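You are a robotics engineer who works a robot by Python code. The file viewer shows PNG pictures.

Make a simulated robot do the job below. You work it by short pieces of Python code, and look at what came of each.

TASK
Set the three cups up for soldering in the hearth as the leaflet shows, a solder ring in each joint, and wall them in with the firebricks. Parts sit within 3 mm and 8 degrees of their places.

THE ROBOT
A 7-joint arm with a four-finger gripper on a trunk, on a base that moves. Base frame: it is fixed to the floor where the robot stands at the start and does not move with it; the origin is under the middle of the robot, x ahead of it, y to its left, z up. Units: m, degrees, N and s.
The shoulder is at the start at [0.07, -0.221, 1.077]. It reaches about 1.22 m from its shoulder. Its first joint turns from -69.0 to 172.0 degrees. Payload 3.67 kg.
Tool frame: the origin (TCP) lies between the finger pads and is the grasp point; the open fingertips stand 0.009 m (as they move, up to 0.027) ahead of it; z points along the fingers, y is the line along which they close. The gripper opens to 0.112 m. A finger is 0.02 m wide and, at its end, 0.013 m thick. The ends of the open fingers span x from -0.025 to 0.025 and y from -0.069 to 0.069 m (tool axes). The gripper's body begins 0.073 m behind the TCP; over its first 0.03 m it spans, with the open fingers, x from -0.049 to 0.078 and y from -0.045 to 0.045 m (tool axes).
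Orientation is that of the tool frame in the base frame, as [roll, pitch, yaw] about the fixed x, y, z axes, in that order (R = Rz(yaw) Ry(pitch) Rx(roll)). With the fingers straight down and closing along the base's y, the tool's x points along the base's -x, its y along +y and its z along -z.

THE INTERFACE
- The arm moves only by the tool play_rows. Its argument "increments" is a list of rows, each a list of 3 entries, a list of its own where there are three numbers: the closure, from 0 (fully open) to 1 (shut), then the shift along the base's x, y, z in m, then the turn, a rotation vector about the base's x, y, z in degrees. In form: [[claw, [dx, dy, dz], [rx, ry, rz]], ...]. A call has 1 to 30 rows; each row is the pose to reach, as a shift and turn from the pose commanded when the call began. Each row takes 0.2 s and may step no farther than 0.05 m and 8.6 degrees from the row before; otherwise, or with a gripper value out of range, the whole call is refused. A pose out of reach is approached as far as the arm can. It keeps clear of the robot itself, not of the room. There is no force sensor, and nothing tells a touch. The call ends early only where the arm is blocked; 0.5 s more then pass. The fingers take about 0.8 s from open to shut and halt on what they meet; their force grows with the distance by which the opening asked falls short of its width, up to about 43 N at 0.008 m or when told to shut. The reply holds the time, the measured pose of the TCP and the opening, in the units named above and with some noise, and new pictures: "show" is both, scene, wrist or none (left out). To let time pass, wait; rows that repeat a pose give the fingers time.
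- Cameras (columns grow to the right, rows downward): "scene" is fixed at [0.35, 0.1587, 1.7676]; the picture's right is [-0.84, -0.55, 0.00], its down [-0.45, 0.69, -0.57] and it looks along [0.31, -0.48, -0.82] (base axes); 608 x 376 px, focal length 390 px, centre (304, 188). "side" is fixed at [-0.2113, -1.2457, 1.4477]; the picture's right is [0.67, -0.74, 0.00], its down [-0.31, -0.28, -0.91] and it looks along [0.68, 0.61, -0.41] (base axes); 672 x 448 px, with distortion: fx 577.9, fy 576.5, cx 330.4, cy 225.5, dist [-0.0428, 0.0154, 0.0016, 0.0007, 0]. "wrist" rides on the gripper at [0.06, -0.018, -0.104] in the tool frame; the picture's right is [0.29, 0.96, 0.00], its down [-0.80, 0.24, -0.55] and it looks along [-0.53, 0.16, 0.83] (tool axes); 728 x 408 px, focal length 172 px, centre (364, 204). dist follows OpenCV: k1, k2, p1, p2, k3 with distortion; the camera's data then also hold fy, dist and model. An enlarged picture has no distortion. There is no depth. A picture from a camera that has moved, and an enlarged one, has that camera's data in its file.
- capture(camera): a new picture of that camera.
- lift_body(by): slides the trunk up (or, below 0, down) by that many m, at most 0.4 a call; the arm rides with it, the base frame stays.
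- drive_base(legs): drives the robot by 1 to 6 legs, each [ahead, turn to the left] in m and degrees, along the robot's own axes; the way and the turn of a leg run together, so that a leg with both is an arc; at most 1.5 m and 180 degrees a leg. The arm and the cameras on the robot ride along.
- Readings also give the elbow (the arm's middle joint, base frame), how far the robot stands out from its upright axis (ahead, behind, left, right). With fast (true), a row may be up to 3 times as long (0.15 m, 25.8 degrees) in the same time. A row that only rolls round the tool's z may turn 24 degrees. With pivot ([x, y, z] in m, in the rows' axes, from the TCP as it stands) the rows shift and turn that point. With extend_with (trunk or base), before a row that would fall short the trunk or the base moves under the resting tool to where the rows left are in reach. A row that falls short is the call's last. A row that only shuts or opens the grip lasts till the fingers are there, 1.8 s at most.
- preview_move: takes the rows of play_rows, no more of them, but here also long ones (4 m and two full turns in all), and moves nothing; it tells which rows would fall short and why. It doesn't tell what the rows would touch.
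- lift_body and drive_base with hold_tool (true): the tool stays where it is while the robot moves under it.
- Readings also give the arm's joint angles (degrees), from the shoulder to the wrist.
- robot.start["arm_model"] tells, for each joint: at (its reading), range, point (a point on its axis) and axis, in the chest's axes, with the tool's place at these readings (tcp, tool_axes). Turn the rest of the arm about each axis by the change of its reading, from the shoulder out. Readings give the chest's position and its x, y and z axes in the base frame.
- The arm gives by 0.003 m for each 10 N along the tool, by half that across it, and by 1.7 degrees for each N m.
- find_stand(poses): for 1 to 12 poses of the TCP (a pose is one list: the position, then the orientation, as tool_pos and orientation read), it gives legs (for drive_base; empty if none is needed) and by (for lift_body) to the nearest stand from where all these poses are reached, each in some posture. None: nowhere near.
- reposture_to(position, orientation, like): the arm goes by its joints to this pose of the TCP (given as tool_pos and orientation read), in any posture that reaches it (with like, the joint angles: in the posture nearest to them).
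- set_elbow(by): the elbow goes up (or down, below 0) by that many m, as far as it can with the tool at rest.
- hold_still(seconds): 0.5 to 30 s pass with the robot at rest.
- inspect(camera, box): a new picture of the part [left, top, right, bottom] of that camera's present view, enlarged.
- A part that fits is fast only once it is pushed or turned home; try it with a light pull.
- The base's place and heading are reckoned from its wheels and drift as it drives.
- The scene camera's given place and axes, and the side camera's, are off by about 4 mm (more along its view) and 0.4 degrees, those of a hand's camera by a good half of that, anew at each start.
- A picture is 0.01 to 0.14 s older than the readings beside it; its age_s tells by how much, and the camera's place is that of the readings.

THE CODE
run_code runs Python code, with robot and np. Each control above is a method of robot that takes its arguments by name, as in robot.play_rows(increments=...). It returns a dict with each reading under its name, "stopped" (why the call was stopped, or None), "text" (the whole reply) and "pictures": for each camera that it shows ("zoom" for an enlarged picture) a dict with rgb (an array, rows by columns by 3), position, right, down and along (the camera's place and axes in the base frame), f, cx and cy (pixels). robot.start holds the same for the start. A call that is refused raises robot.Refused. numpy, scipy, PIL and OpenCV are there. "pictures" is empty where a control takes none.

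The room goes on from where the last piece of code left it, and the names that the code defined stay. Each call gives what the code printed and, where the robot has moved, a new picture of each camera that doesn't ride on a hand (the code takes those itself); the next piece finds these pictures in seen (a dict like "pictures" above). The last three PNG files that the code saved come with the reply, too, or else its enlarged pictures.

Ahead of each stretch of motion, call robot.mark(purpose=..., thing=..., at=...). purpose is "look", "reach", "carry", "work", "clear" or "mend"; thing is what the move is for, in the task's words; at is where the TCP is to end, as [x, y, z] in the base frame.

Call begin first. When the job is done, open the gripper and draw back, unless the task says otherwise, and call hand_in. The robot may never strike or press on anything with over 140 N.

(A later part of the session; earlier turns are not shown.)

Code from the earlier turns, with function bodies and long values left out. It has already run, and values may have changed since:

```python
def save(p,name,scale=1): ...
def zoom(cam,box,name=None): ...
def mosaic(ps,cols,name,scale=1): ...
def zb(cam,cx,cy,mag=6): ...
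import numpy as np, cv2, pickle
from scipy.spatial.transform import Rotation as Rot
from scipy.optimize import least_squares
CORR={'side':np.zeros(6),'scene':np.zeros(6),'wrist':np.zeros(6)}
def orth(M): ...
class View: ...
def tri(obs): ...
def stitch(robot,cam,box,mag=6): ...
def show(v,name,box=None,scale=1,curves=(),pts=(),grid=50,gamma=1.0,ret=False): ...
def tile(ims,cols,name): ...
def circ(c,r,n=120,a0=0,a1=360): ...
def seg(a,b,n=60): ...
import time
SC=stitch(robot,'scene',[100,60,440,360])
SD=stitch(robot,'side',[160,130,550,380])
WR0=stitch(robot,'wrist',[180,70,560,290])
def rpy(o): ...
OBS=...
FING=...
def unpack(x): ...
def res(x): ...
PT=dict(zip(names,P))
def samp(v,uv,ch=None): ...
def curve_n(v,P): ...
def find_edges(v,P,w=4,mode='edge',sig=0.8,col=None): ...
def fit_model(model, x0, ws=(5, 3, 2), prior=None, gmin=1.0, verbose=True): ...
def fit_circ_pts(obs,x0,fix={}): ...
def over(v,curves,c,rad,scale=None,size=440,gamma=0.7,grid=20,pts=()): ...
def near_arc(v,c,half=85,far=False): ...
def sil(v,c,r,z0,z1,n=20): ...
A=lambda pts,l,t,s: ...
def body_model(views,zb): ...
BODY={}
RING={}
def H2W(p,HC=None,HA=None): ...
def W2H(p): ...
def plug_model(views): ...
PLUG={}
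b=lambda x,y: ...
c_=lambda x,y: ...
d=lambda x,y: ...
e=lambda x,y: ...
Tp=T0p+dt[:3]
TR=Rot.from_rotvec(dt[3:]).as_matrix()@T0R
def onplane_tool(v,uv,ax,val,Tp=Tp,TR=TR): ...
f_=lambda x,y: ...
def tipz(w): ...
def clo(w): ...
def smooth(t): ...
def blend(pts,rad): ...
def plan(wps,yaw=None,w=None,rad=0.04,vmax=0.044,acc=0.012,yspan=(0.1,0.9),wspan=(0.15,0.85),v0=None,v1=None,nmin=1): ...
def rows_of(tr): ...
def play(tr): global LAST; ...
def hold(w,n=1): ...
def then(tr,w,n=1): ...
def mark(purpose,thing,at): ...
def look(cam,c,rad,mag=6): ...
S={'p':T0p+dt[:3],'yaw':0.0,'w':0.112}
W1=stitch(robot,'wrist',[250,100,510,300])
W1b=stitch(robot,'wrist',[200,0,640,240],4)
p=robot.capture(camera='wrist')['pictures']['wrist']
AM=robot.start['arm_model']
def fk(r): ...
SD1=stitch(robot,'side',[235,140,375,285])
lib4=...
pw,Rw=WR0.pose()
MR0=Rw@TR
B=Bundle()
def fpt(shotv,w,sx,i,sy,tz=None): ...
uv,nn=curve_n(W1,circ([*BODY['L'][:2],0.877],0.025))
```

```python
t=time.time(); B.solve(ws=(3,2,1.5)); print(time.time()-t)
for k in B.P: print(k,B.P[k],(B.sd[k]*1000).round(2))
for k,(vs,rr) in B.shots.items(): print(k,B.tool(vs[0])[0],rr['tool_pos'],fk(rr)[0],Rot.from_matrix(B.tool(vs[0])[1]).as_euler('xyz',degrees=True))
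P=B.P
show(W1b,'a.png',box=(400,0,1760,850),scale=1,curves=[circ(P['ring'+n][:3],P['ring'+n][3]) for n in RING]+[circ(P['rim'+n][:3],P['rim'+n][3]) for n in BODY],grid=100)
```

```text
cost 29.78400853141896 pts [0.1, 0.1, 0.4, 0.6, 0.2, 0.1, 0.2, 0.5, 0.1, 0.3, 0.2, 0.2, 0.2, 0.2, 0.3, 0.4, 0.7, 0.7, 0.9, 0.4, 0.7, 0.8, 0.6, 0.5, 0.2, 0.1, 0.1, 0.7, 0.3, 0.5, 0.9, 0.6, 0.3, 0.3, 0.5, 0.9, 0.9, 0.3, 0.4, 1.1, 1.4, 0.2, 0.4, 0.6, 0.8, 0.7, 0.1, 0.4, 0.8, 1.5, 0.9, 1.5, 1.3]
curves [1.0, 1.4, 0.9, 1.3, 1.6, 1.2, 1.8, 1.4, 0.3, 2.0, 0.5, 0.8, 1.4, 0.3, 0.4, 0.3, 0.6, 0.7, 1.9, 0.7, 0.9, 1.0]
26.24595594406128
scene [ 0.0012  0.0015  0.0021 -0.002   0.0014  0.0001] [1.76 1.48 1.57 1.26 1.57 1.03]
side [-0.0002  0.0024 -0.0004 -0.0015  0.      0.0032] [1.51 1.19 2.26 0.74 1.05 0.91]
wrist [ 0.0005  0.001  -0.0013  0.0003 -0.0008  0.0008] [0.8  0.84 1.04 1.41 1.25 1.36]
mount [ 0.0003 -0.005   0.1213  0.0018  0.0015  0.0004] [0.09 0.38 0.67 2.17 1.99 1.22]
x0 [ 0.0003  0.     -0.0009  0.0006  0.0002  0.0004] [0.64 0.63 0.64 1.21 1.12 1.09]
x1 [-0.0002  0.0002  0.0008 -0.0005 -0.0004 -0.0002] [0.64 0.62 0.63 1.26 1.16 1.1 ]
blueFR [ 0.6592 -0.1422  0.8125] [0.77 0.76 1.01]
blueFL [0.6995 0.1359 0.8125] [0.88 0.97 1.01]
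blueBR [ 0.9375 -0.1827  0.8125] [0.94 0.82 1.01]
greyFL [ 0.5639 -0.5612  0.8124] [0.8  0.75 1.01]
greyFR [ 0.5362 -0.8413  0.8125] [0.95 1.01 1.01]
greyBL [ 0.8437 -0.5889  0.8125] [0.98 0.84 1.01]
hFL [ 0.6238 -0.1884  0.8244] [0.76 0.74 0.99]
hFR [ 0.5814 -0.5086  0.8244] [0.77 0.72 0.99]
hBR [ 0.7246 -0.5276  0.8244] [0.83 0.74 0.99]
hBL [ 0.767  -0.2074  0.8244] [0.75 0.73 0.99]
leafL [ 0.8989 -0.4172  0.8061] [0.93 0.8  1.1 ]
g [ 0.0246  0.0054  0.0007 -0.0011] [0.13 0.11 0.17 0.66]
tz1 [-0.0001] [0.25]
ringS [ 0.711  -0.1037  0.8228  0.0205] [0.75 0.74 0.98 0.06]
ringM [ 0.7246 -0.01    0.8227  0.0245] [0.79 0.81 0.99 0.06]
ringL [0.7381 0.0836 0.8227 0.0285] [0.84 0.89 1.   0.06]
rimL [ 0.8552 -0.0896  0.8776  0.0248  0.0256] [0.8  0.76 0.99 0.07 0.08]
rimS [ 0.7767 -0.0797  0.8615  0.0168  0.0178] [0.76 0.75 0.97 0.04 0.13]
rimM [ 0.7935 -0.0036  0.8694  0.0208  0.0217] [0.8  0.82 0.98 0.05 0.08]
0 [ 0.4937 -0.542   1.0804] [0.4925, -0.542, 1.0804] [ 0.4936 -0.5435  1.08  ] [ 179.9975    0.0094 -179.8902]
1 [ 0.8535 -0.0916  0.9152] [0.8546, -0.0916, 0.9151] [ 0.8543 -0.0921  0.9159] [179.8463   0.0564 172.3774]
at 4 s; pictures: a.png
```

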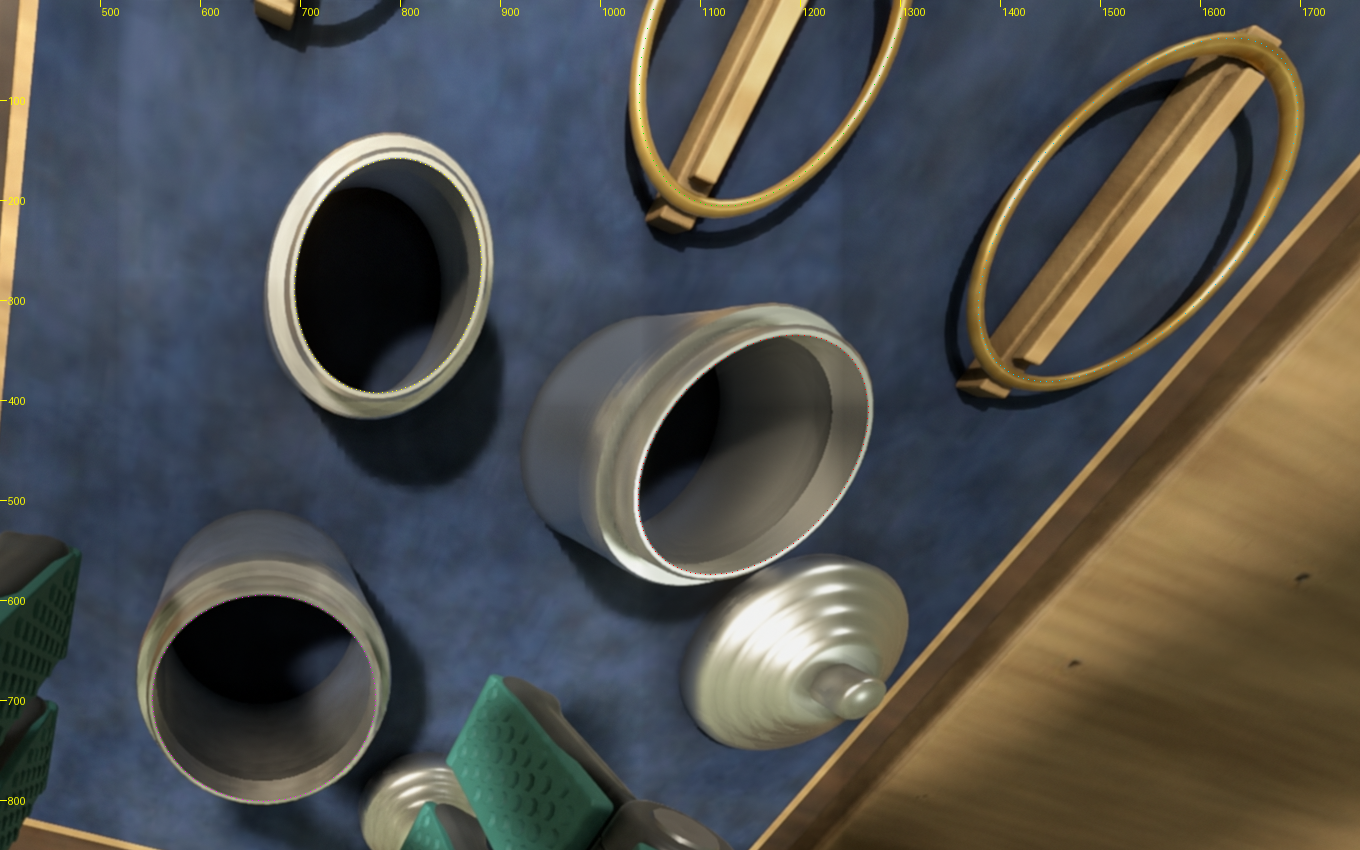

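```python
P=B.P; B.apply(P)
for n in PT: PT[n]=P[n].copy()
ZT=0.8125; ZH=0.8244
ey=(PT['hFL']-PT['hFR']+PT['hBL']-PT['hBR']); HC=np.mean([PT[k] for k in('hFL','hFR','hBL','hBR')],0); HA=np.arctan2(ey[1],ey[0])-np.pi/2
print(HC,np.degrees(HA))
def plug_model(views):
    def m(x):
        c=x[:2]; r,h,ch=x[2:5]; out=[]
        for v in views:
            out.append((v,circ([*c,ZH+h],r-ch,50,*near_arc(v,c,60,True)),'+'))
            out.append((v,circ([*c,ZH],r,60,*near_arc(v,c,88)),'+'))
            if v.name=='side': out+=[(v,q,'edge') for q in sil(v,c,r,ZH+0.001,ZH+0.005,8)]
        return out
    return m
for n,r in (('L',0.026),('M',0.022),('S',0.018)):
    PLUG[n]=fit_model(plug_model([SC,SD1]),[PLUG[n][0]+0.0011,PLUG[n][1]+0.0002,r,0.010,0.001],ws=(2,1.5,1.5)); print(W2H([*PLUG[n][:2],ZH]))
for n in RING: RING[n]=P['ring'+n].copy()
RIM={n:P['rim'+n].copy() for n in 'LMS'}
MOUNT=P['mount'].copy()
def tool(v):
    p,R=v.pose(); return p+R.T@MOUNT[:3], R.T@Rot.from_rotvec(MOUNT[3:]).as_matrix()@MR0
tp,tR=tool(W1); OFF=tp-S['p']; print('OFF',OFF)
g=np.array([*RIM['L'][:2],ZT+0.027+tipz(0.059)])
mark('reach','large cup body',g)
tr=plan([g-OFF],acc=0.008,w=0.072)
tr=then(tr,0.053,2)
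r=play(tr)
W2=stitch(robot,'wrist',[290,110,450,260]); show(W2,'a.png',scale=1.2,curves=[circ(RIM['L'][:3],RIM['L'][3])])
print(tool(W2)[0])
```

```text
[ 0.6742 -0.358   0.8244] -7.544595782318162
fit [ 0.6666 -0.2764  0.0254  0.0095  0.0003] mad 0.34 n 205
[-0.0183  0.0798 -0.    ]
fit [ 0.6555 -0.3607  0.0218  0.0096  0.0008] mad 0.26 n 188
[-0.0182 -0.0051 -0.    ]
fit [ 0.6457 -0.4364  0.0172  0.0093  0.0002] mad 0.29 n 234
[-0.018  -0.0815 -0.    ]
OFF [-0.0006 -0.0015 -0.0011]
t 6.6 rows 8 cmd [ 0.8558 -0.0881  0.8653] yaw -7.5 w 0.0530 | meas-cmd mm [ 0.9  0.2 -0.3] [179.9, 0.1, 172.3] w 0.0576 J [131.0, -12.9, -0.4, 83.0, 11.7, -47.8, 9.3]
[ 0.8569 -0.0883  0.8658]
at 7 s; pictures: scene, side, a.png
```

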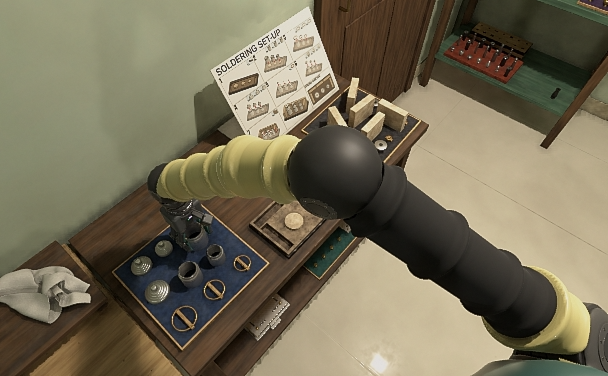

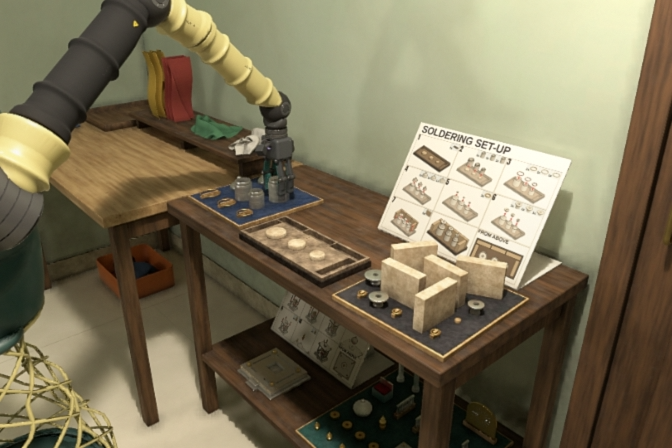

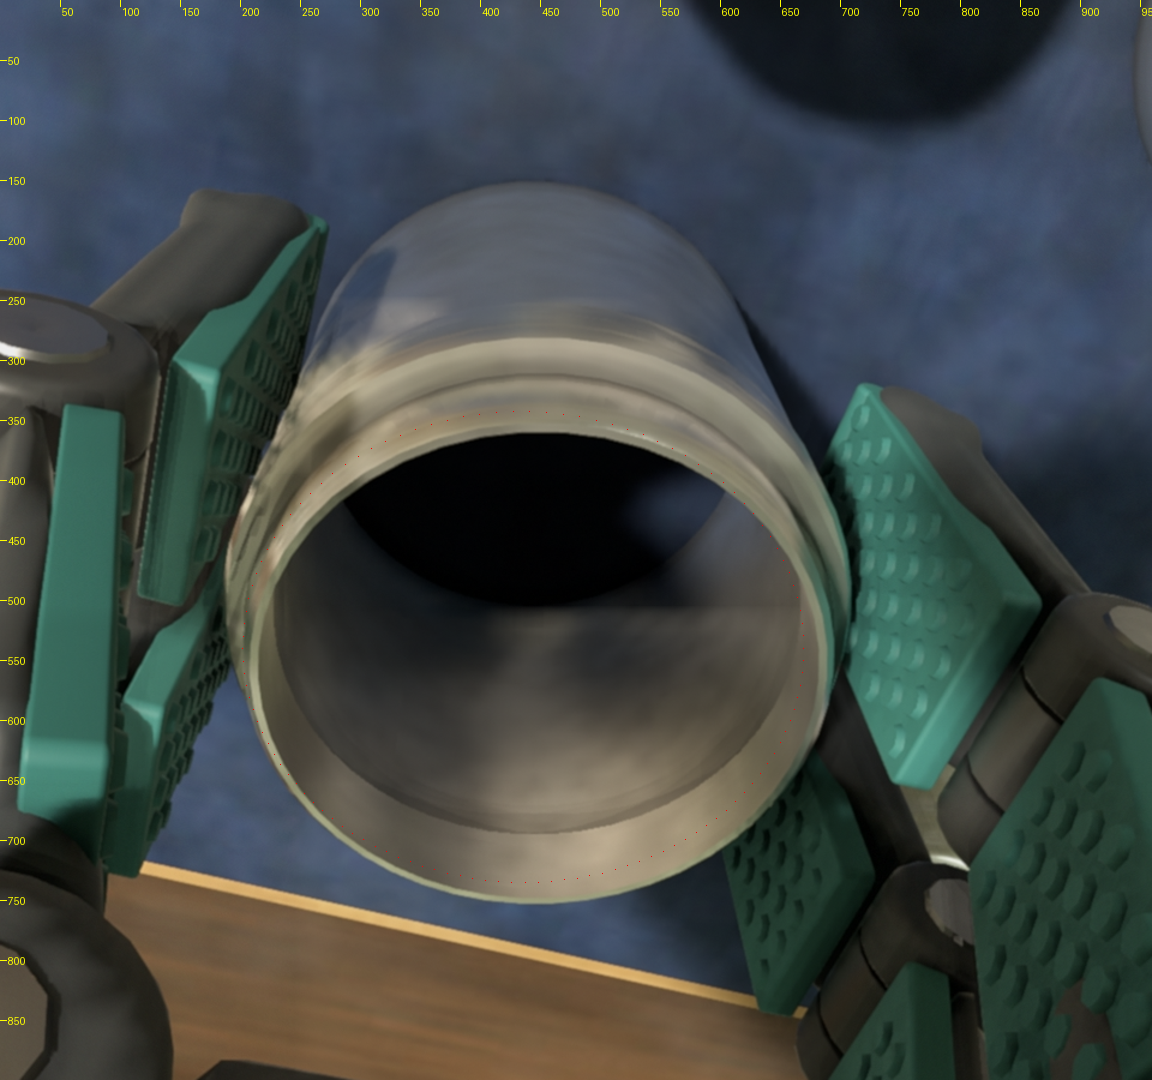

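```python
def fit_rim(v,n,c0,ws=(20,8,3,2),arc=None):
    ri,rn=RIM[n][3:5]
    def m(x):
        o=[(v,circ(x[:3],ri,120),'-'),(v,circ(x[:3],rn,40,*near_arc(v,x,50,True)),'+')]
        return o
    x=fit_model(m,c0,ws=ws); return x
def intool(v,c):
    tp,tR=tool(v); return (np.array(c)-tp)@tR
x=fit_rim(W2,'L',RIM['L'][:3]); print(x-RIM['L'][:3],'in tool',intool(W2,x))
HELD=intool(W2,x)
print(fk(LAST)[0],LAST['tool_pos'],tool(W2)[0],S['p'])
SD2=look('side',[0.855,-0.09,0.85],0.06)
y=fit_model(lambda x:[(SD2,circ([x[0],x[1],ZT],0.0296,60,*near_arc(SD2,x,88)),'edge')]+[(SD2,q,'edge') for q in sil(SD2,x,0.0296,ZT+0.002,ZT+0.02)],RIM['L'][:2],ws=(3,2))
y1=fit_model(lambda x:[(SD1,circ([x[0],x[1],ZT],0.0296,60,*near_arc(SD1,x,88)),'edge')]+[(SD1,q,'edge') for q in sil(SD1,x,0.0296,ZT+0.002,ZT+0.02)],RIM['L'][:2],ws=(3,2))
tp,tR=tool(W2); w=0.0576
fp=[tp+tR@np.array([sx*a,sy*(w/2+0.0007),tipz(w)-0.0011]) for sx in(1,-1) for a in (0.0246,0.0054) for sy in (1,-1)]
show(SD2,'a.png',scale=3,pts=fp,curves=[circ([*y,ZT],0.0296)])
show(W2,'b.png',scale=1.0,pts=fp,curves=[circ(x,RIM['L'][3])])
```

```text
fit [ 0.8563 -0.0881  0.8784] mad 0.28 n 139
[0.0011 0.0015 0.0008] in tool [ 0.0005  0.0001 -0.0126]
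[ 0.8568 -0.0886  0.8652] [0.8567, -0.0879, 0.865] [ 0.8569 -0.0883  0.8658] [ 0.8558 -0.0881  0.8653]
fit [ 0.8561 -0.0877] mad 0.13 n 100
fit [ 0.8555 -0.0892] mad 0.05 n 100
at 7 s; pictures: a.png, b.png
```

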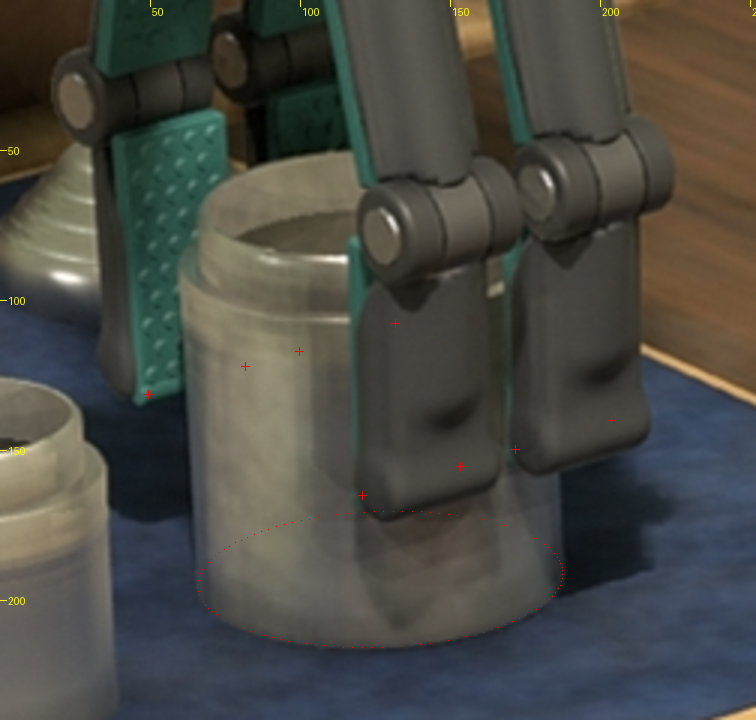

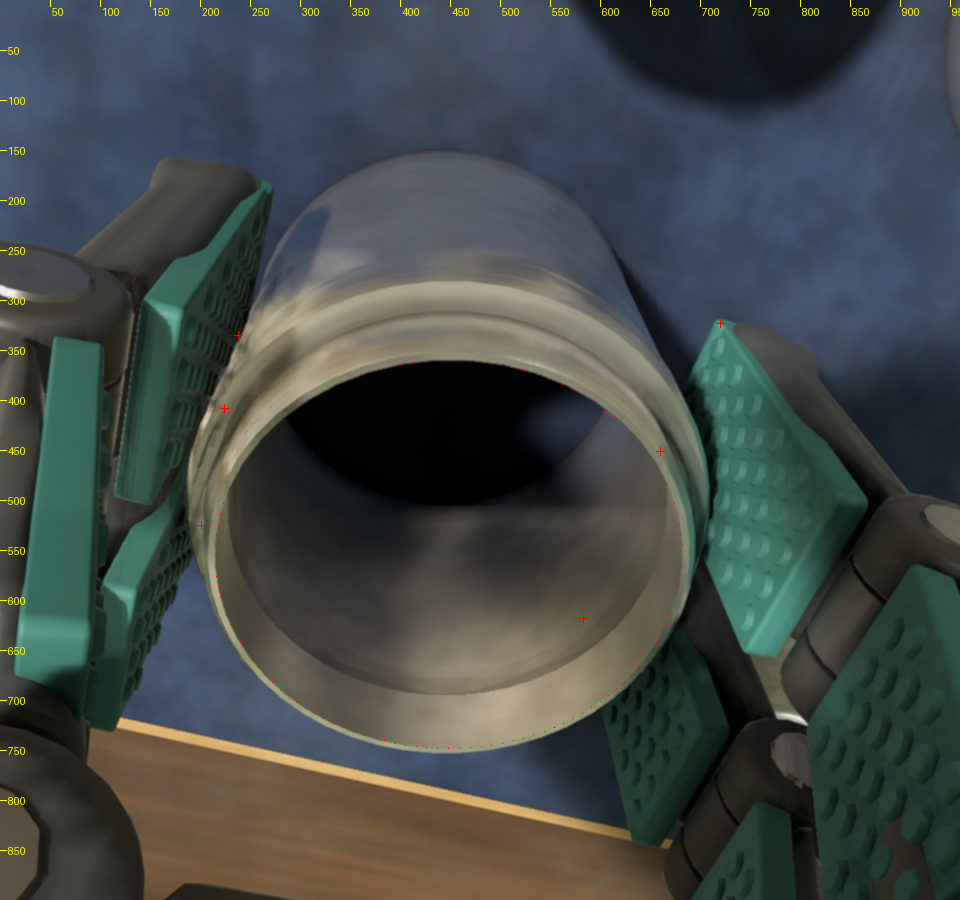

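```python
def R_cmd(yaw=None): return rpy([180,0,180+(S['yaw'] if yaw is None else yaw)])
OFF=np.array([0.0005,-0.0002,-0.0003])
bot=HELD+[0,0,0.065]
tgt=np.array([*PLUG['L'][:2],ZH+0.010+0.012])-R_cmd()@bot-OFF
mark('carry','large cup body',tgt-[0,0,0.022])
tr=plan([S['p']+[0,0,0.07],np.r_[tgt[:2],S['p'][2]+0.075],tgt],rad=0.05,v1=0.007)
r=play(tr)
W3=stitch(robot,'wrist',[200,40,460,260]); SD3=look('side',[*PLUG['L'][:2],0.855],0.06); SC3=look('scene',[*PLUG['L'][:2],0.855],0.06)
tp,tR=tool(W3); cb=tp+tR@bot; print('tool',tp,tp-S['p'],'bottom',cb,'plug',PLUG['L'])
cv=[circ(cb,0.0296),circ([*PLUG['L'][:2],ZH],0.0258),circ([*PLUG['M'][:2],ZH+0.01],0.021),circ(tp+tR@HELD,0.0248)]
show(W3,'a.png',scale=0.9,curves=cv); tile([show(SD3,None,scale=2,curves=cv,ret=True),show(SC3,None,scale=2,curves=cv,ret=True,gamma=0.6)],2,'b.png')
```

```text
t 9.7 rows 13 cmd [ 0.6666 -0.2764  0.8991] yaw -7.5 w 0.0530 | meas-cmd mm [ 1.6 -0.8  1. ] [180.0, 0.2, 172.3] w 0.0576 J [148.4, 0.0, -6.4, 114.9, 5.8, -33.6, -2.7]
tool [ 0.6661 -0.2764  0.8997] [-0.0005 -0.0001  0.0006] bottom [ 0.6658 -0.2765  0.8473] plug [ 0.6666 -0.2764  0.0254  0.0095  0.0003]
at 10 s; pictures: scene, side, a.png, b.png
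```

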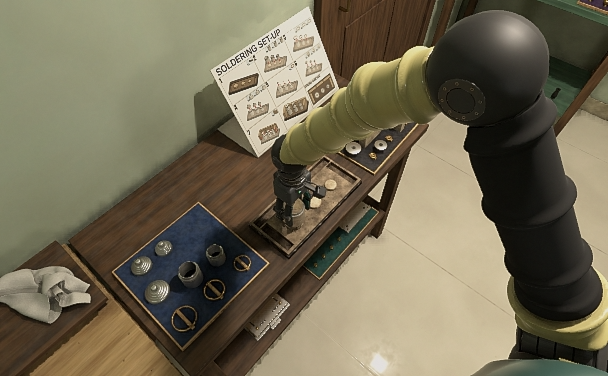

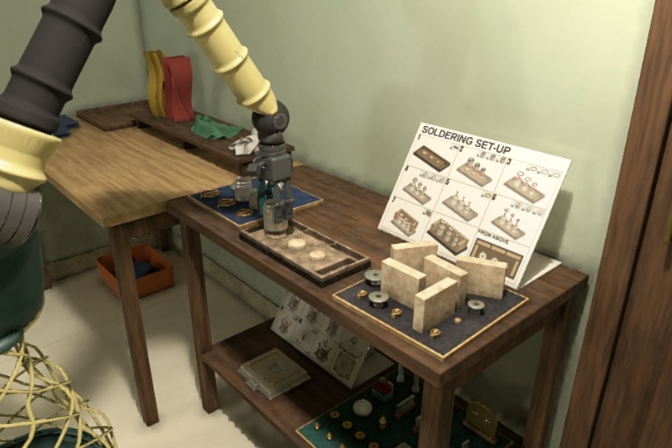

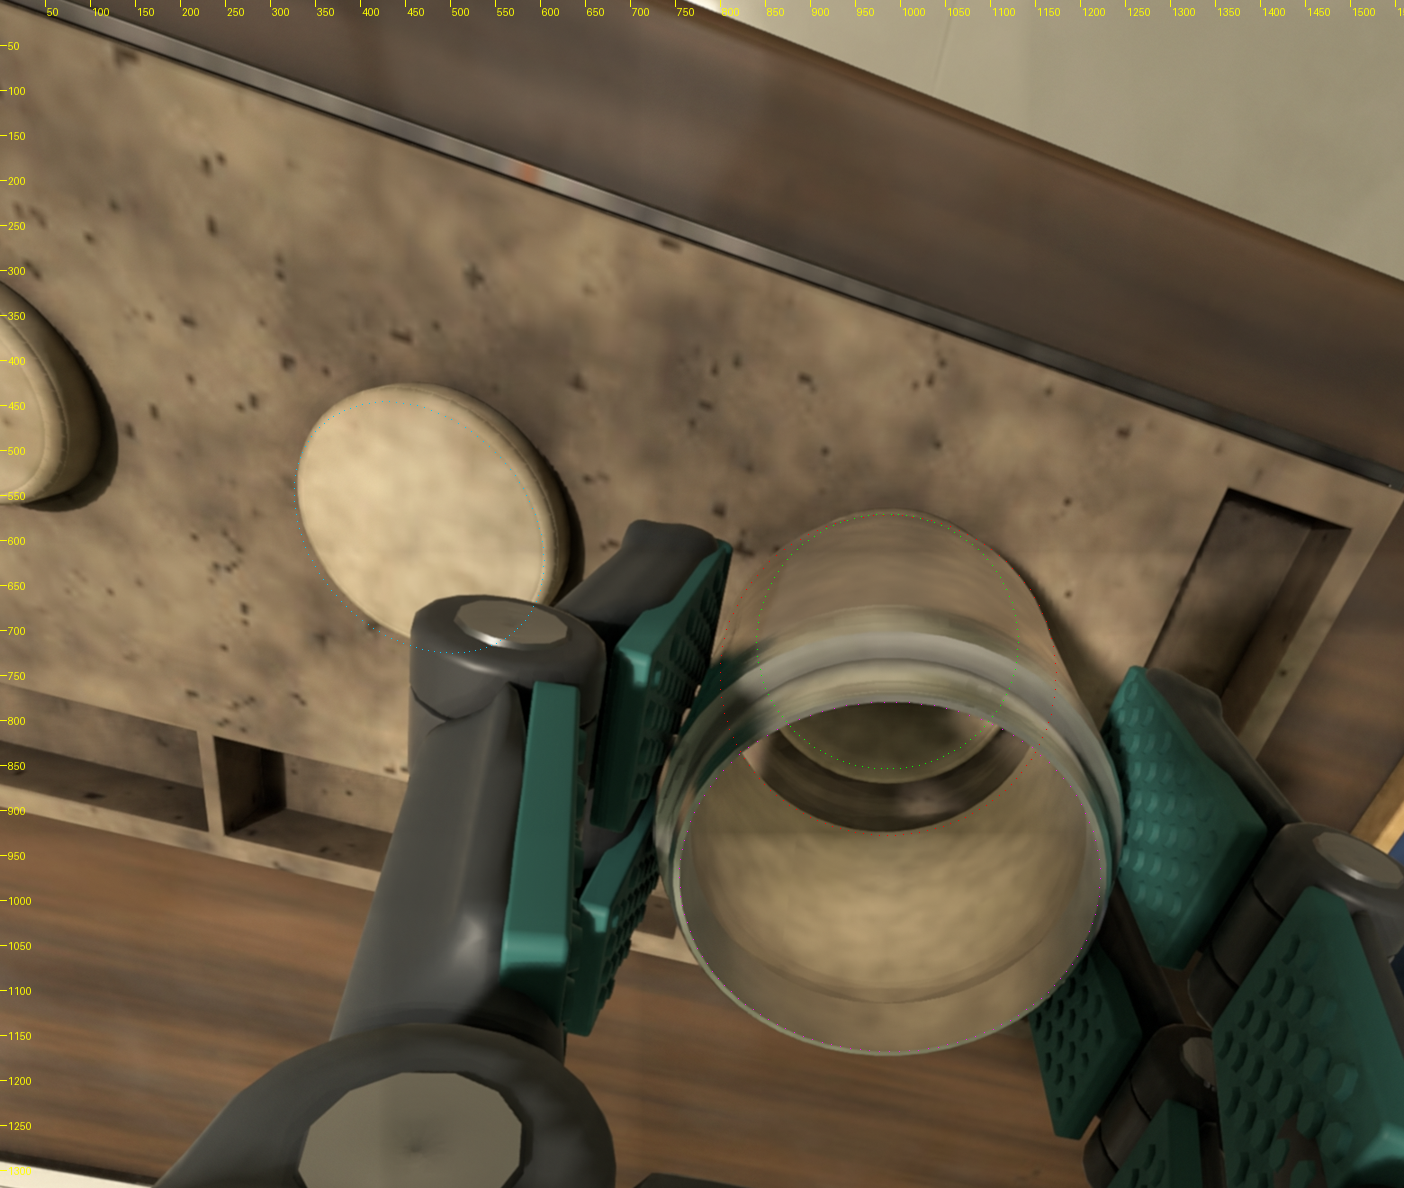

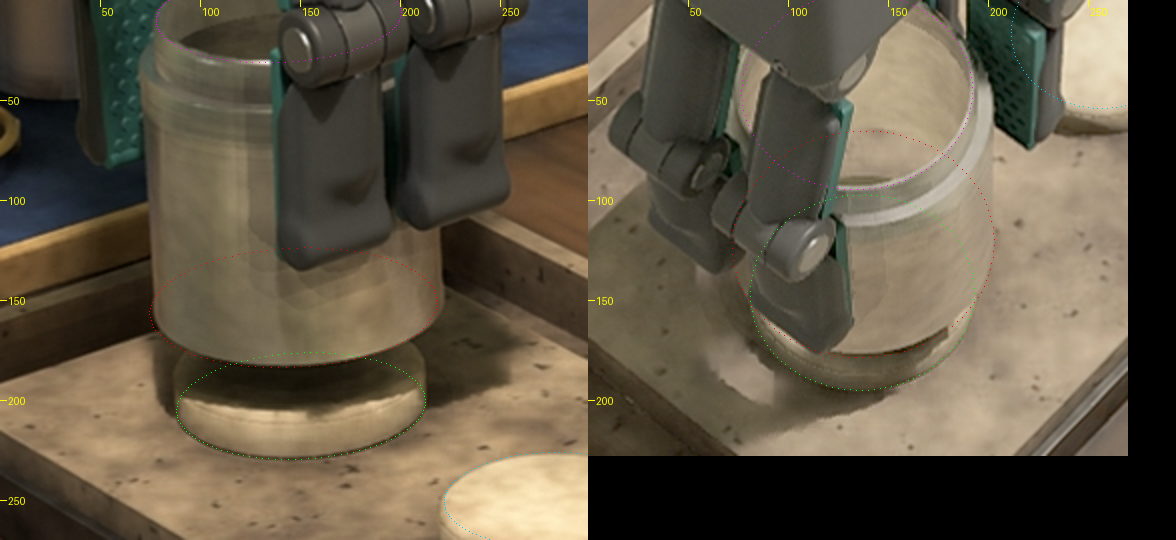

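```python
lib5=r'''
from scipy.spatial import ConvexHull
def box(x0,x1,y0,y1,z0,z1): return np.array([[x,y,z] for x in(x0,x1) for y in (y0,y1) for z in (z0,z1)],float)
def grip_hulls(tp,tR,w,m=0.002):
    out=[]; tz=tipz(w); kz=tz-0.050
    for s in (1,-1):
        for x0,x1 in ((0.004,0.026),(-0.026,-0.004)):
            out.append(box(x0-m,x1+m,s*(w/2-m),s*(w/2+0.013+m),kz,tz+m))
            k=box(x0-m-0.001,x1+m+0.001,s*(w/2+0.003-m),s*(w/2+0.020+m),kz-0.008-m,kz+0.008+m)
            out.append(np.r_[k,box(x0-m,x1+m,s*(0.016-m),s*(0.038+m),-0.086,-0.070+m)])
    out.append(box(-0.05,0.035,-0.047,0.047,-0.09,-0.071))
    return [tp+h@tR.T for h in out]
def cyl(c,r,z0,z1): return np.r_[circ([c[0],c[1],z0],r,24),circ([c[0],c[1],z1],r,24)]
def occ_mask(v,hulls,grow=3):
    H,W=v.rgb.shape[:2]; M=np.zeros((H,W),np.uint8); p,R=v.pose()
    for h in hulls:
        q=(h-p)@R.T; q[:,2]=np.maximum(q[:,2],0.003)
        uv=np.stack([v.f*q[:,0]/q[:,2]+v.cx,v.f*q[:,1]/q[:,2]+v.cy],-1)
        cv2.fillConvexPoly(M,cv2.convexHull(np.clip(uv,-30000,30000).astype(np.int32)),1)
    return cv2.dilate(M,np.ones((2*grow+1,2*grow+1),np.uint8))>0
def visible(v,P,M,edge=6):
    p,R=v.pose(); uv=v.proj(P); H,W=M.shape
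    ok=(((P-p)@R[2])>0.02)&(uv[:,0]>edge)&(uv[:,0]<W-edge)&(uv[:,1]>edge)&(uv[:,1]<H-edge)
    i=np.clip(uv.astype(int),0,[W-1,H-1]); return ok&~M[i[:,1],i[:,0]]
SLOTS={'bL':(0.0532,0.1047,90),'bM':(0.0532,0,90),'bR':(0.0532,-0.1047,90),'sL':(-0.0135,0.1426,0),'sR':(-0.0135,-0.1426,0)}
def rect(cx,cy,hx,hy,z=0):
    c=[(cx-hx,cy-hy,z),(cx+hx,cy-hy,z),(cx+hx,cy+hy,z),(cx-hx,cy+hy,z)]
    return [seg(c[i],c[(i+1)%4],max(int(np.linalg.norm(np.subtract(c[i],c[(i+1)%4]))/0.002),6))[1:-1] for i in range(4)]
def hearth_edges(slots=SLOTS):
    E=rect(0,0,0.0722,0.1615)
    for k in slots:
        x,y,a=SLOTS[k]; E+=rect(x,y,*((0.0125,0.0505) if a==90 else (0.0505,0.0125)))
    return [H2W(e) for e in E]
def fit_vis(items,x0,ws,prior=None,setter=None,gmin=0.8,verbose=True):
    # items(x)-> list of (view,P,mode,mask[,col,sig])
    x=np.array(x0,float); x00=x.copy()
    for w in ws:
        if setter: setter(x)
        I=items(x); E=[find_edges(m[0],m[1],w,m[2],col=(m[4] if len(m)>4 else None),sig=(m[5] if len(m)>5 else max(0.8,w/8))) for m in I]
        OK=[(e[2]>(gmin if m[2]!='ridge' else 0.1))&(visible(m[0],m[1],m[3]) if m[3] is not None else True) for m,e in zip(I,E)]
        def f(y):
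            if setter: setter(y)
            r=[((m[0].proj(m[1])-e[0])*e[1]).sum(1)[ok] for m,e,ok in zip(items(y),E,OK)]
            if prior is not None: r.append((y-x00)/np.array(prior))
            return np.concatenate(r)
        s=least_squares(f,x,loss='cauchy',f_scale=max(0.6,w/5),x_scale=0.001); x=s.x
    if setter: setter(x)
    fit_vis.last=[(m[0],m[1][ok]) for m,ok in zip(items(x),OK)]
    if verbose: print('fit',x.round(4),'mad %.2f n %d'%(np.median(np.abs(s.fun)),len(s.fun)))
    return x
def used(v): return [q for u,q in fit_vis.last if u is v and len(q)]
def locate(v,feats,hulls,ws=(12,6,3,2)):
    # feats: list of (P,mode[,col,sig]); hulls(v): occluders
    v.extra=np.zeros(6); M=occ_mask(v,hulls(v),8)
    def st(x): v.extra=np.array(x)
    return fit_vis(lambda x:[(v,f[0],f[1],M)+tuple(f[2:]) for f in feats],np.zeros(6),ws,prior=[.001]*3+[.0004]*3,setter=st)
'''
open('lib5.py','w').write(lib5); exec(lib5)
PLACED=[]
def hull_body(v): 
    tp,tR=tool(v); c=tp+tR@HELD
    return grip_hulls(tp,tR,LAST['gripper_width'])+[cyl(c,0.032,c[2]-0.067,c[2]+0.002)]+PLACED
feats=[(e,'edge') for e in hearth_edges()]
locate(W3,feats,hull_body); cv=used(W3)
tp,tR=tool(W3); print('tool',tp,tp-S['p'],Rot.from_matrix(tR).as_euler('xyz',degrees=True))
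c=fit_rim(W3,'L',tp+tR@HELD,ws=(6,3,2)); print(intool(W3,c))
M0=np.zeros(W3.rgb.shape[:2],bool)
b_=fit_vis(lambda x:[(W3,circ([x[0],x[1],c[2]-0.065],0.0296,60,*near_arc(W3,x,55)),'edge',None),(W3,circ([x[0],x[1],c[2]-0.065],x[2],60,*near_arc(W3,x,45,True)),'edge',None)],[c[0],c[1],0.027],(8,4,2)); cv+=used(W3)
pl=fit_vis(lambda x:[(W3,circ([x[0],x[1],ZH+0.0098],0.0252,60,*near_arc(W3,x,40,True)),'+',None)],PLUG['L'][:2],(8,4,2)); cv+=used(W3)
pm=fit_vis(lambda x:[(W3,circ([x[0],x[1],ZH+0.0098],x[2],60,*near_arc(W3,x,70,True)),'+',occ_mask(W3,hull_body(W3))),(W3,circ([x[0],x[1],ZH],x[3],60,*near_arc(W3,x,80)),'+',occ_mask(W3,hull_body(W3)))],[*PLUG['M'][:2],0.021,0.022],(8,4,2)); cv+=used(W3)
show(W3,'a.png',scale=0.9,curves=cv)
```

```text
fit [-0.0004  0.0011 -0.0004 -0.     -0.0004 -0.    ] mad 0.07 n 197
tool [ 0.6668 -0.2768  0.9006] [ 0.0003 -0.0004  0.0015] [-179.8115    0.1689  172.4114]
fit [ 0.6663 -0.2766  0.9132] mad 0.50 n 135
[ 0.0005  0.     -0.0126]
fit [ 0.6663 -0.2773  0.0273] mad 0.51 n 86
fit [ 0.6668 -0.2765] mad 0.22 n 60
fit [ 0.6549 -0.3608  0.0211  0.0214] mad 0.26 n 75
at 10 s; pictures: a.png
```

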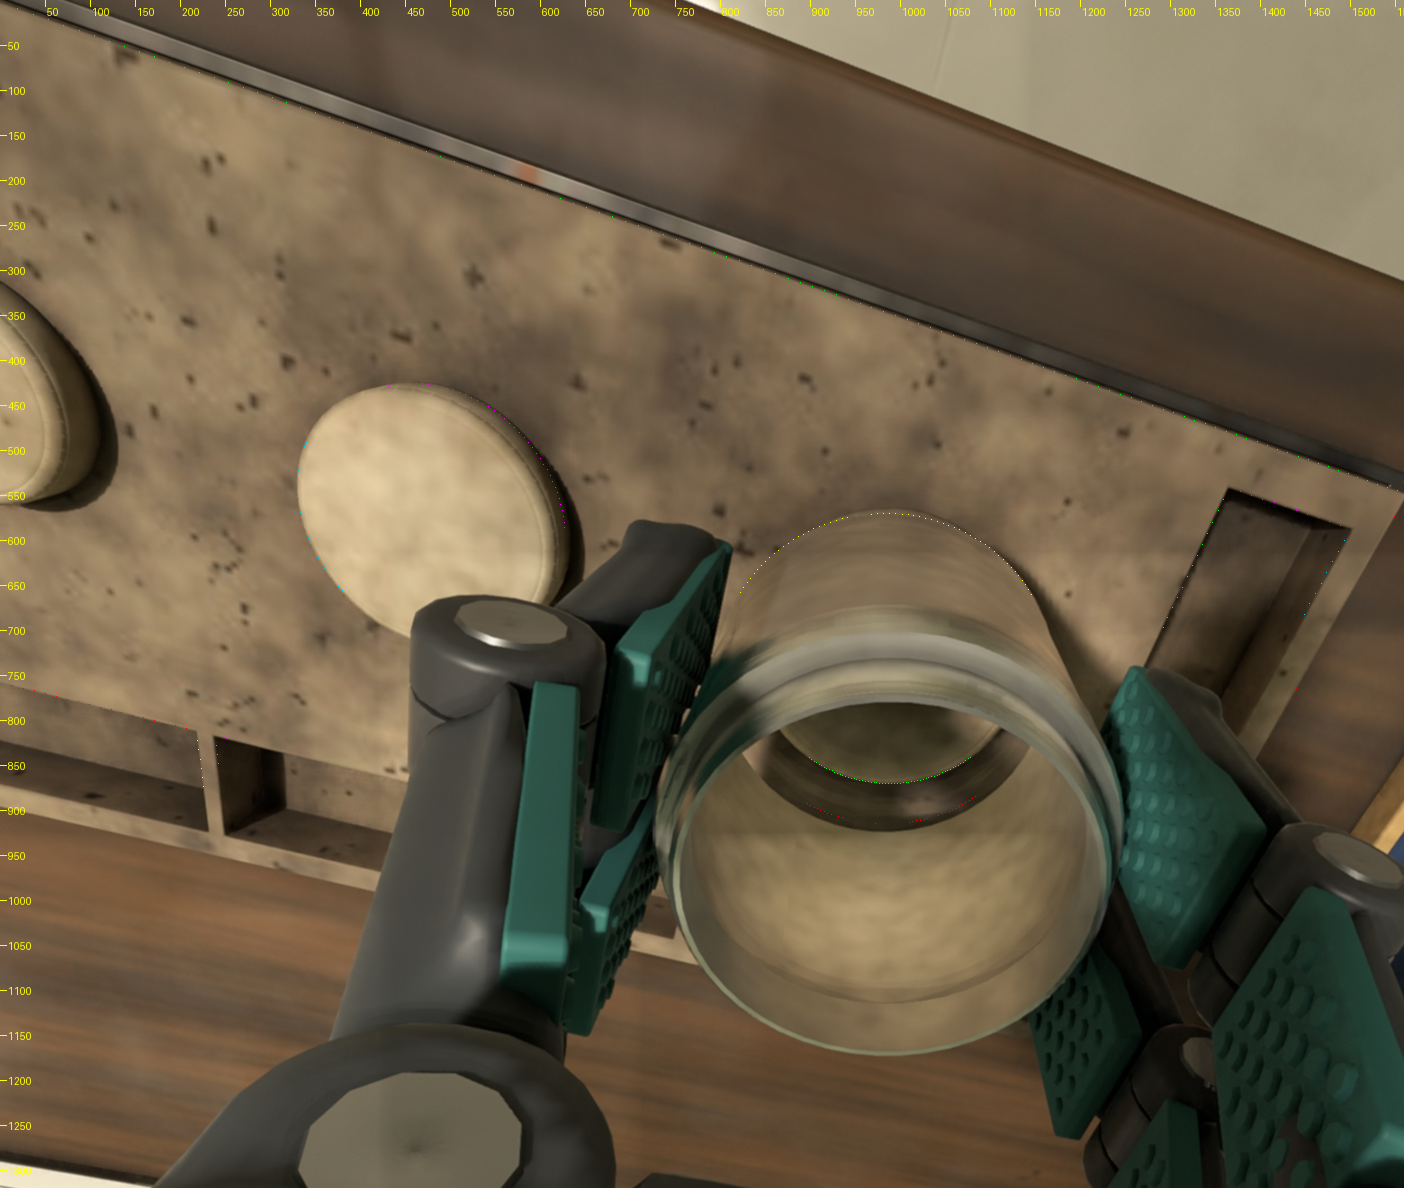

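```python
tgt=S['p']+np.array([0.0003,0.0002,ZH-(c[2]-0.065)+0.0003])
mark('carry','large cup body',tgt)
r=play(plan([tgt],acc=0.005))
W4=stitch(robot,'wrist',[200,40,460,260],4); SD4=look('side',[*PLUG['L'][:2],0.855],0.06)
locate(W4,feats,hull_body); tp,tR=tool(W4); print('tool',tp,tp-S['p'],Rot.from_matrix(tR).as_euler('xyz',degrees=True))
c=fit_rim(W4,'L',tp+tR@HELD,ws=(6,3,2)); print(intool(W4,c),'height over floor',c[2]-ZH)
show(SD4,'a.png',scale=3,curves=[circ([*c[:2],ZH],0.0296),circ(c,0.0256)])
```

```text
t 10.9 rows 5 cmd [ 0.6669 -0.2762  0.8756] yaw -7.5 w 0.0530 | meas-cmd mm [ 1.5 -1.7  1.7] [179.9, 0.2, 172.3] w 0.0576 J [146.2, 0.5, -6.2, 115.0, 5.9, -31.3, -2.8]
fit [ 0.0005 -0.0006  0.0011  0.     -0.     -0.005 ] mad 0.48 n 146
tool [ 0.6675 -0.2757  0.8761] [0.0007 0.0005 0.0005] [-179.7934    0.3469  172.6648]
fit [ 0.6677 -0.2756  0.8883] mad 0.23 n 126
[-0.0003  0.     -0.0121] height over floor 0.06386663833224338
at 11 s; pictures: scene, side, a.png
```

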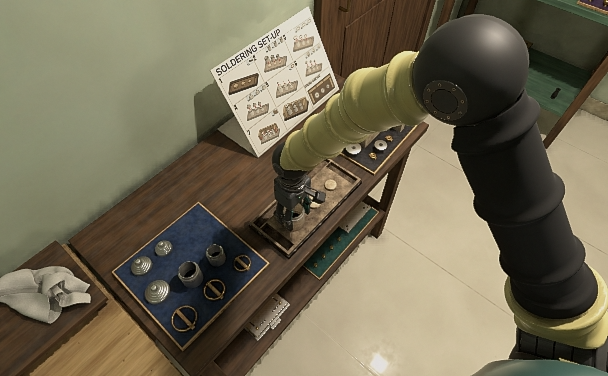

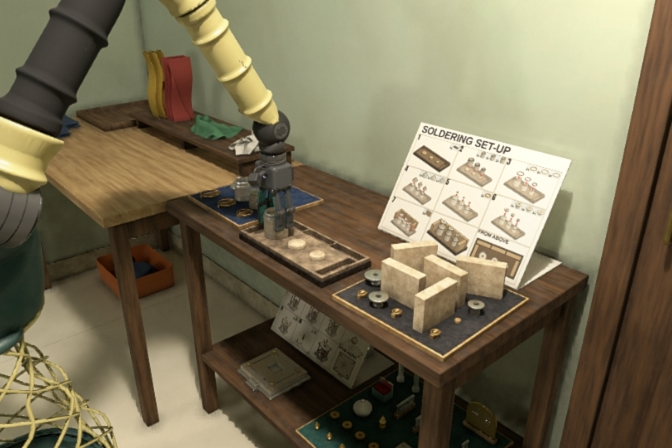

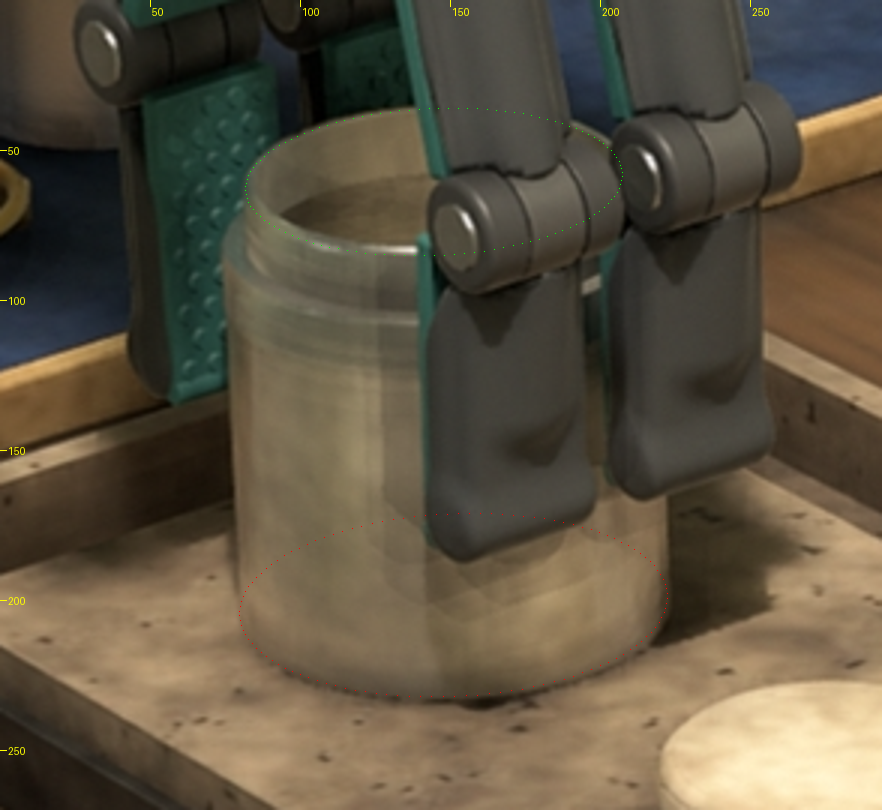

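```python
mark('clear','large cup body',S['p']+[0,0,0.06])
g=np.array([*RIM['M'][:2],ZT+0.023+tipz(0.05)])
OFF=np.array([0.0004,-0.0003,0.0])
p0=S['p'].copy()
play(hold(0.068,1))
mark('reach','medium cup body',g)
tr=plan([p0+[0,0,0.085],np.r_[g[:2]-OFF[:2],0.945],g-OFF],w=0.065,rad=[0.04,0.045],v1=0.008)
tr=then(tr,0.045,1)
r=play(tr)
W5=stitch(robot,'wrist',[290,110,450,260])
x=fit_rim(W5,'M',RIM['M'][:3]); print(x-RIM['M'][:3],'in tool',intool(W5,x)); HELD=intool(W5,x)
print(tool(W5)[0]-S['p'])
show(W5,'a.png',scale=0.8,curves=[circ(x,RIM['M'][3])])
```

```text
t 11.8 rows 1 cmd [ 0.6669 -0.2762  0.8756] yaw -7.5 w 0.0680 | meas-cmd mm [ 1.3 -1.   0. ] [179.8, 0.2, 172.3] w 0.0676 J [146.1, 0.6, -6.2, 115.0, 5.9, -31.1, -2.9]
t 15.9 rows 16 cmd [ 0.7931 -0.0033  0.8612] yaw -7.5 w 0.0450 | meas-cmd mm [ 0.9 -0.2  1.1] [179.9, 0.0, 172.5] w 0.0508 J [135.1, -13.8, 9.9, 90.5, 3.9, -43.0, 21.5]
fit [ 0.7936 -0.0026  0.8705] mad 0.27 n 130
[0.0001 0.0011 0.0011] in tool [ 0.0011  0.0001 -0.0085]
[0.0016 0.0005 0.0008]
at 16 s; pictures: scene, side, a.png
```

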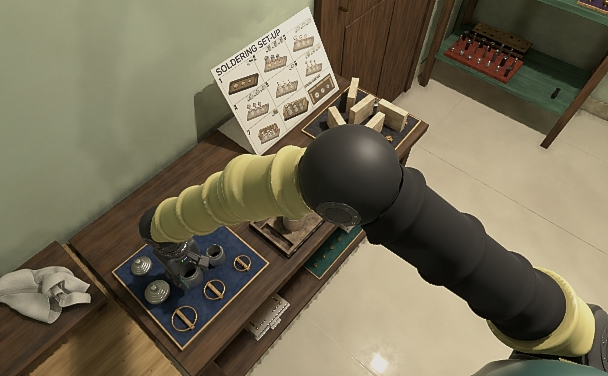

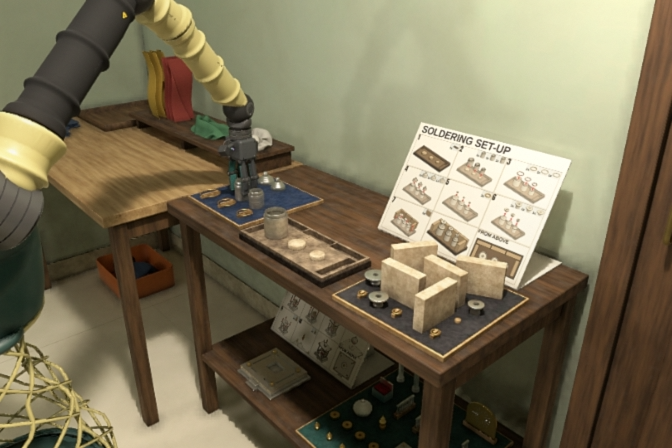

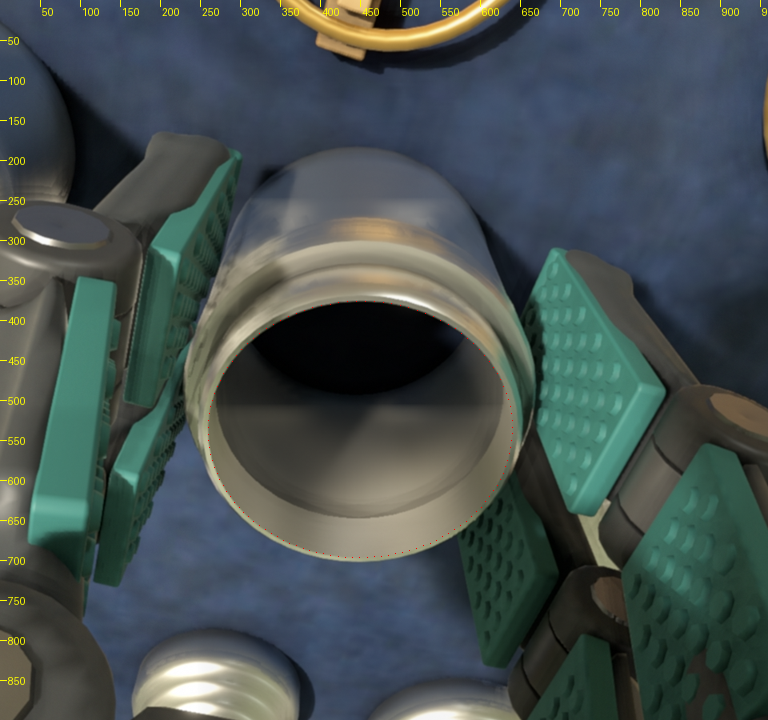

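```python
HB={'L':0.065,'M':0.057,'S':0.049}; RB={'L':0.0296,'M':0.0256,'S':0.0217}
PLACED=[cyl(PLUG['L'],0.032,ZH,ZH+0.067)]
PL={'L':np.array([0.6667,-0.2765]),'M':np.array([0.6553,-0.3608]),'S':np.array([0.6455,-0.4366])}
def hull_body(v):
    tp,tR=tool(v); c=tp+tR@HELD
    return grip_hulls(tp,tR,LAST['gripper_width'])+[cyl(c,RB[N]+0.003,c[2]-HB[N]-0.002,c[2]+0.002)]+PLACED
def carry_body(n,zc):
    global N; N=n
    bot=HELD+[0,0,HB[n]]
    tgt=np.array([*PL[n],ZH+0.010+0.012])-R_cmd()@bot-np.array([0.0005,-0.0002,0.001])
    mark('carry',{'M':'medium','S':'small'}[n]+' cup body',tgt-[0,0,0.022])
    zt=zc+bot[2]
    play(plan([np.r_[S['p'][:2],zt],np.r_[tgt[:2],zt],tgt],rad=[0.05,0.04],v1=0.007))
def check_body(n):
    v=stitch(robot,'wrist',[200,40,500,260])
    locate(v,feats,hull_body); cv=used(v); tp,tR=tool(v); print('tool',tp,tp-S['p'],Rot.from_matrix(tR).as_euler('xyz',degrees=True))
    c=fit_rim(v,n,tp+tR@HELD,ws=(6,3,2)); print(intool(v,c))
    b=c+tR[:,2]*HB[n]; print('bottom',b,'err',b[:2]-PL[n])
    show(v,'a.png',scale=0.75,curves=cv+[circ(b,RB[n]),circ([*PL[n],ZH+0.0098],RB[n]-0.0044)]); return v,c,b
carry_body('M',0.915)
W6,c,b_=check_body('M')
```

```text
t 19.8 rows 17 cmd [ 0.6559 -0.3608  0.8939] yaw -7.5 w 0.0450 | meas-cmd mm [ 0.8 -1.2 -0. ] [-180.0, 0.1, 172.4] w 0.0508 J [149.2, 11.3, -8.3, 114.5, -9.7, -33.6, 2.7]
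fit [-0.0031 -0.0016 -0.0005 -0.0089  0.0129  0.0039] mad 0.54 n 279
tool [ 0.6554 -0.3628  0.8942] [-0.0005 -0.002   0.0003] [179.3392   0.4046 172.7541]
fit [ 0.654  -0.3626  0.9031] mad 0.26 n 126
[ 0.0013  0.0001 -0.0089]
bottom [ 0.6545 -0.362   0.8461] err [-0.0008 -0.0012]
at 20 s; pictures: scene, side, a.png
```

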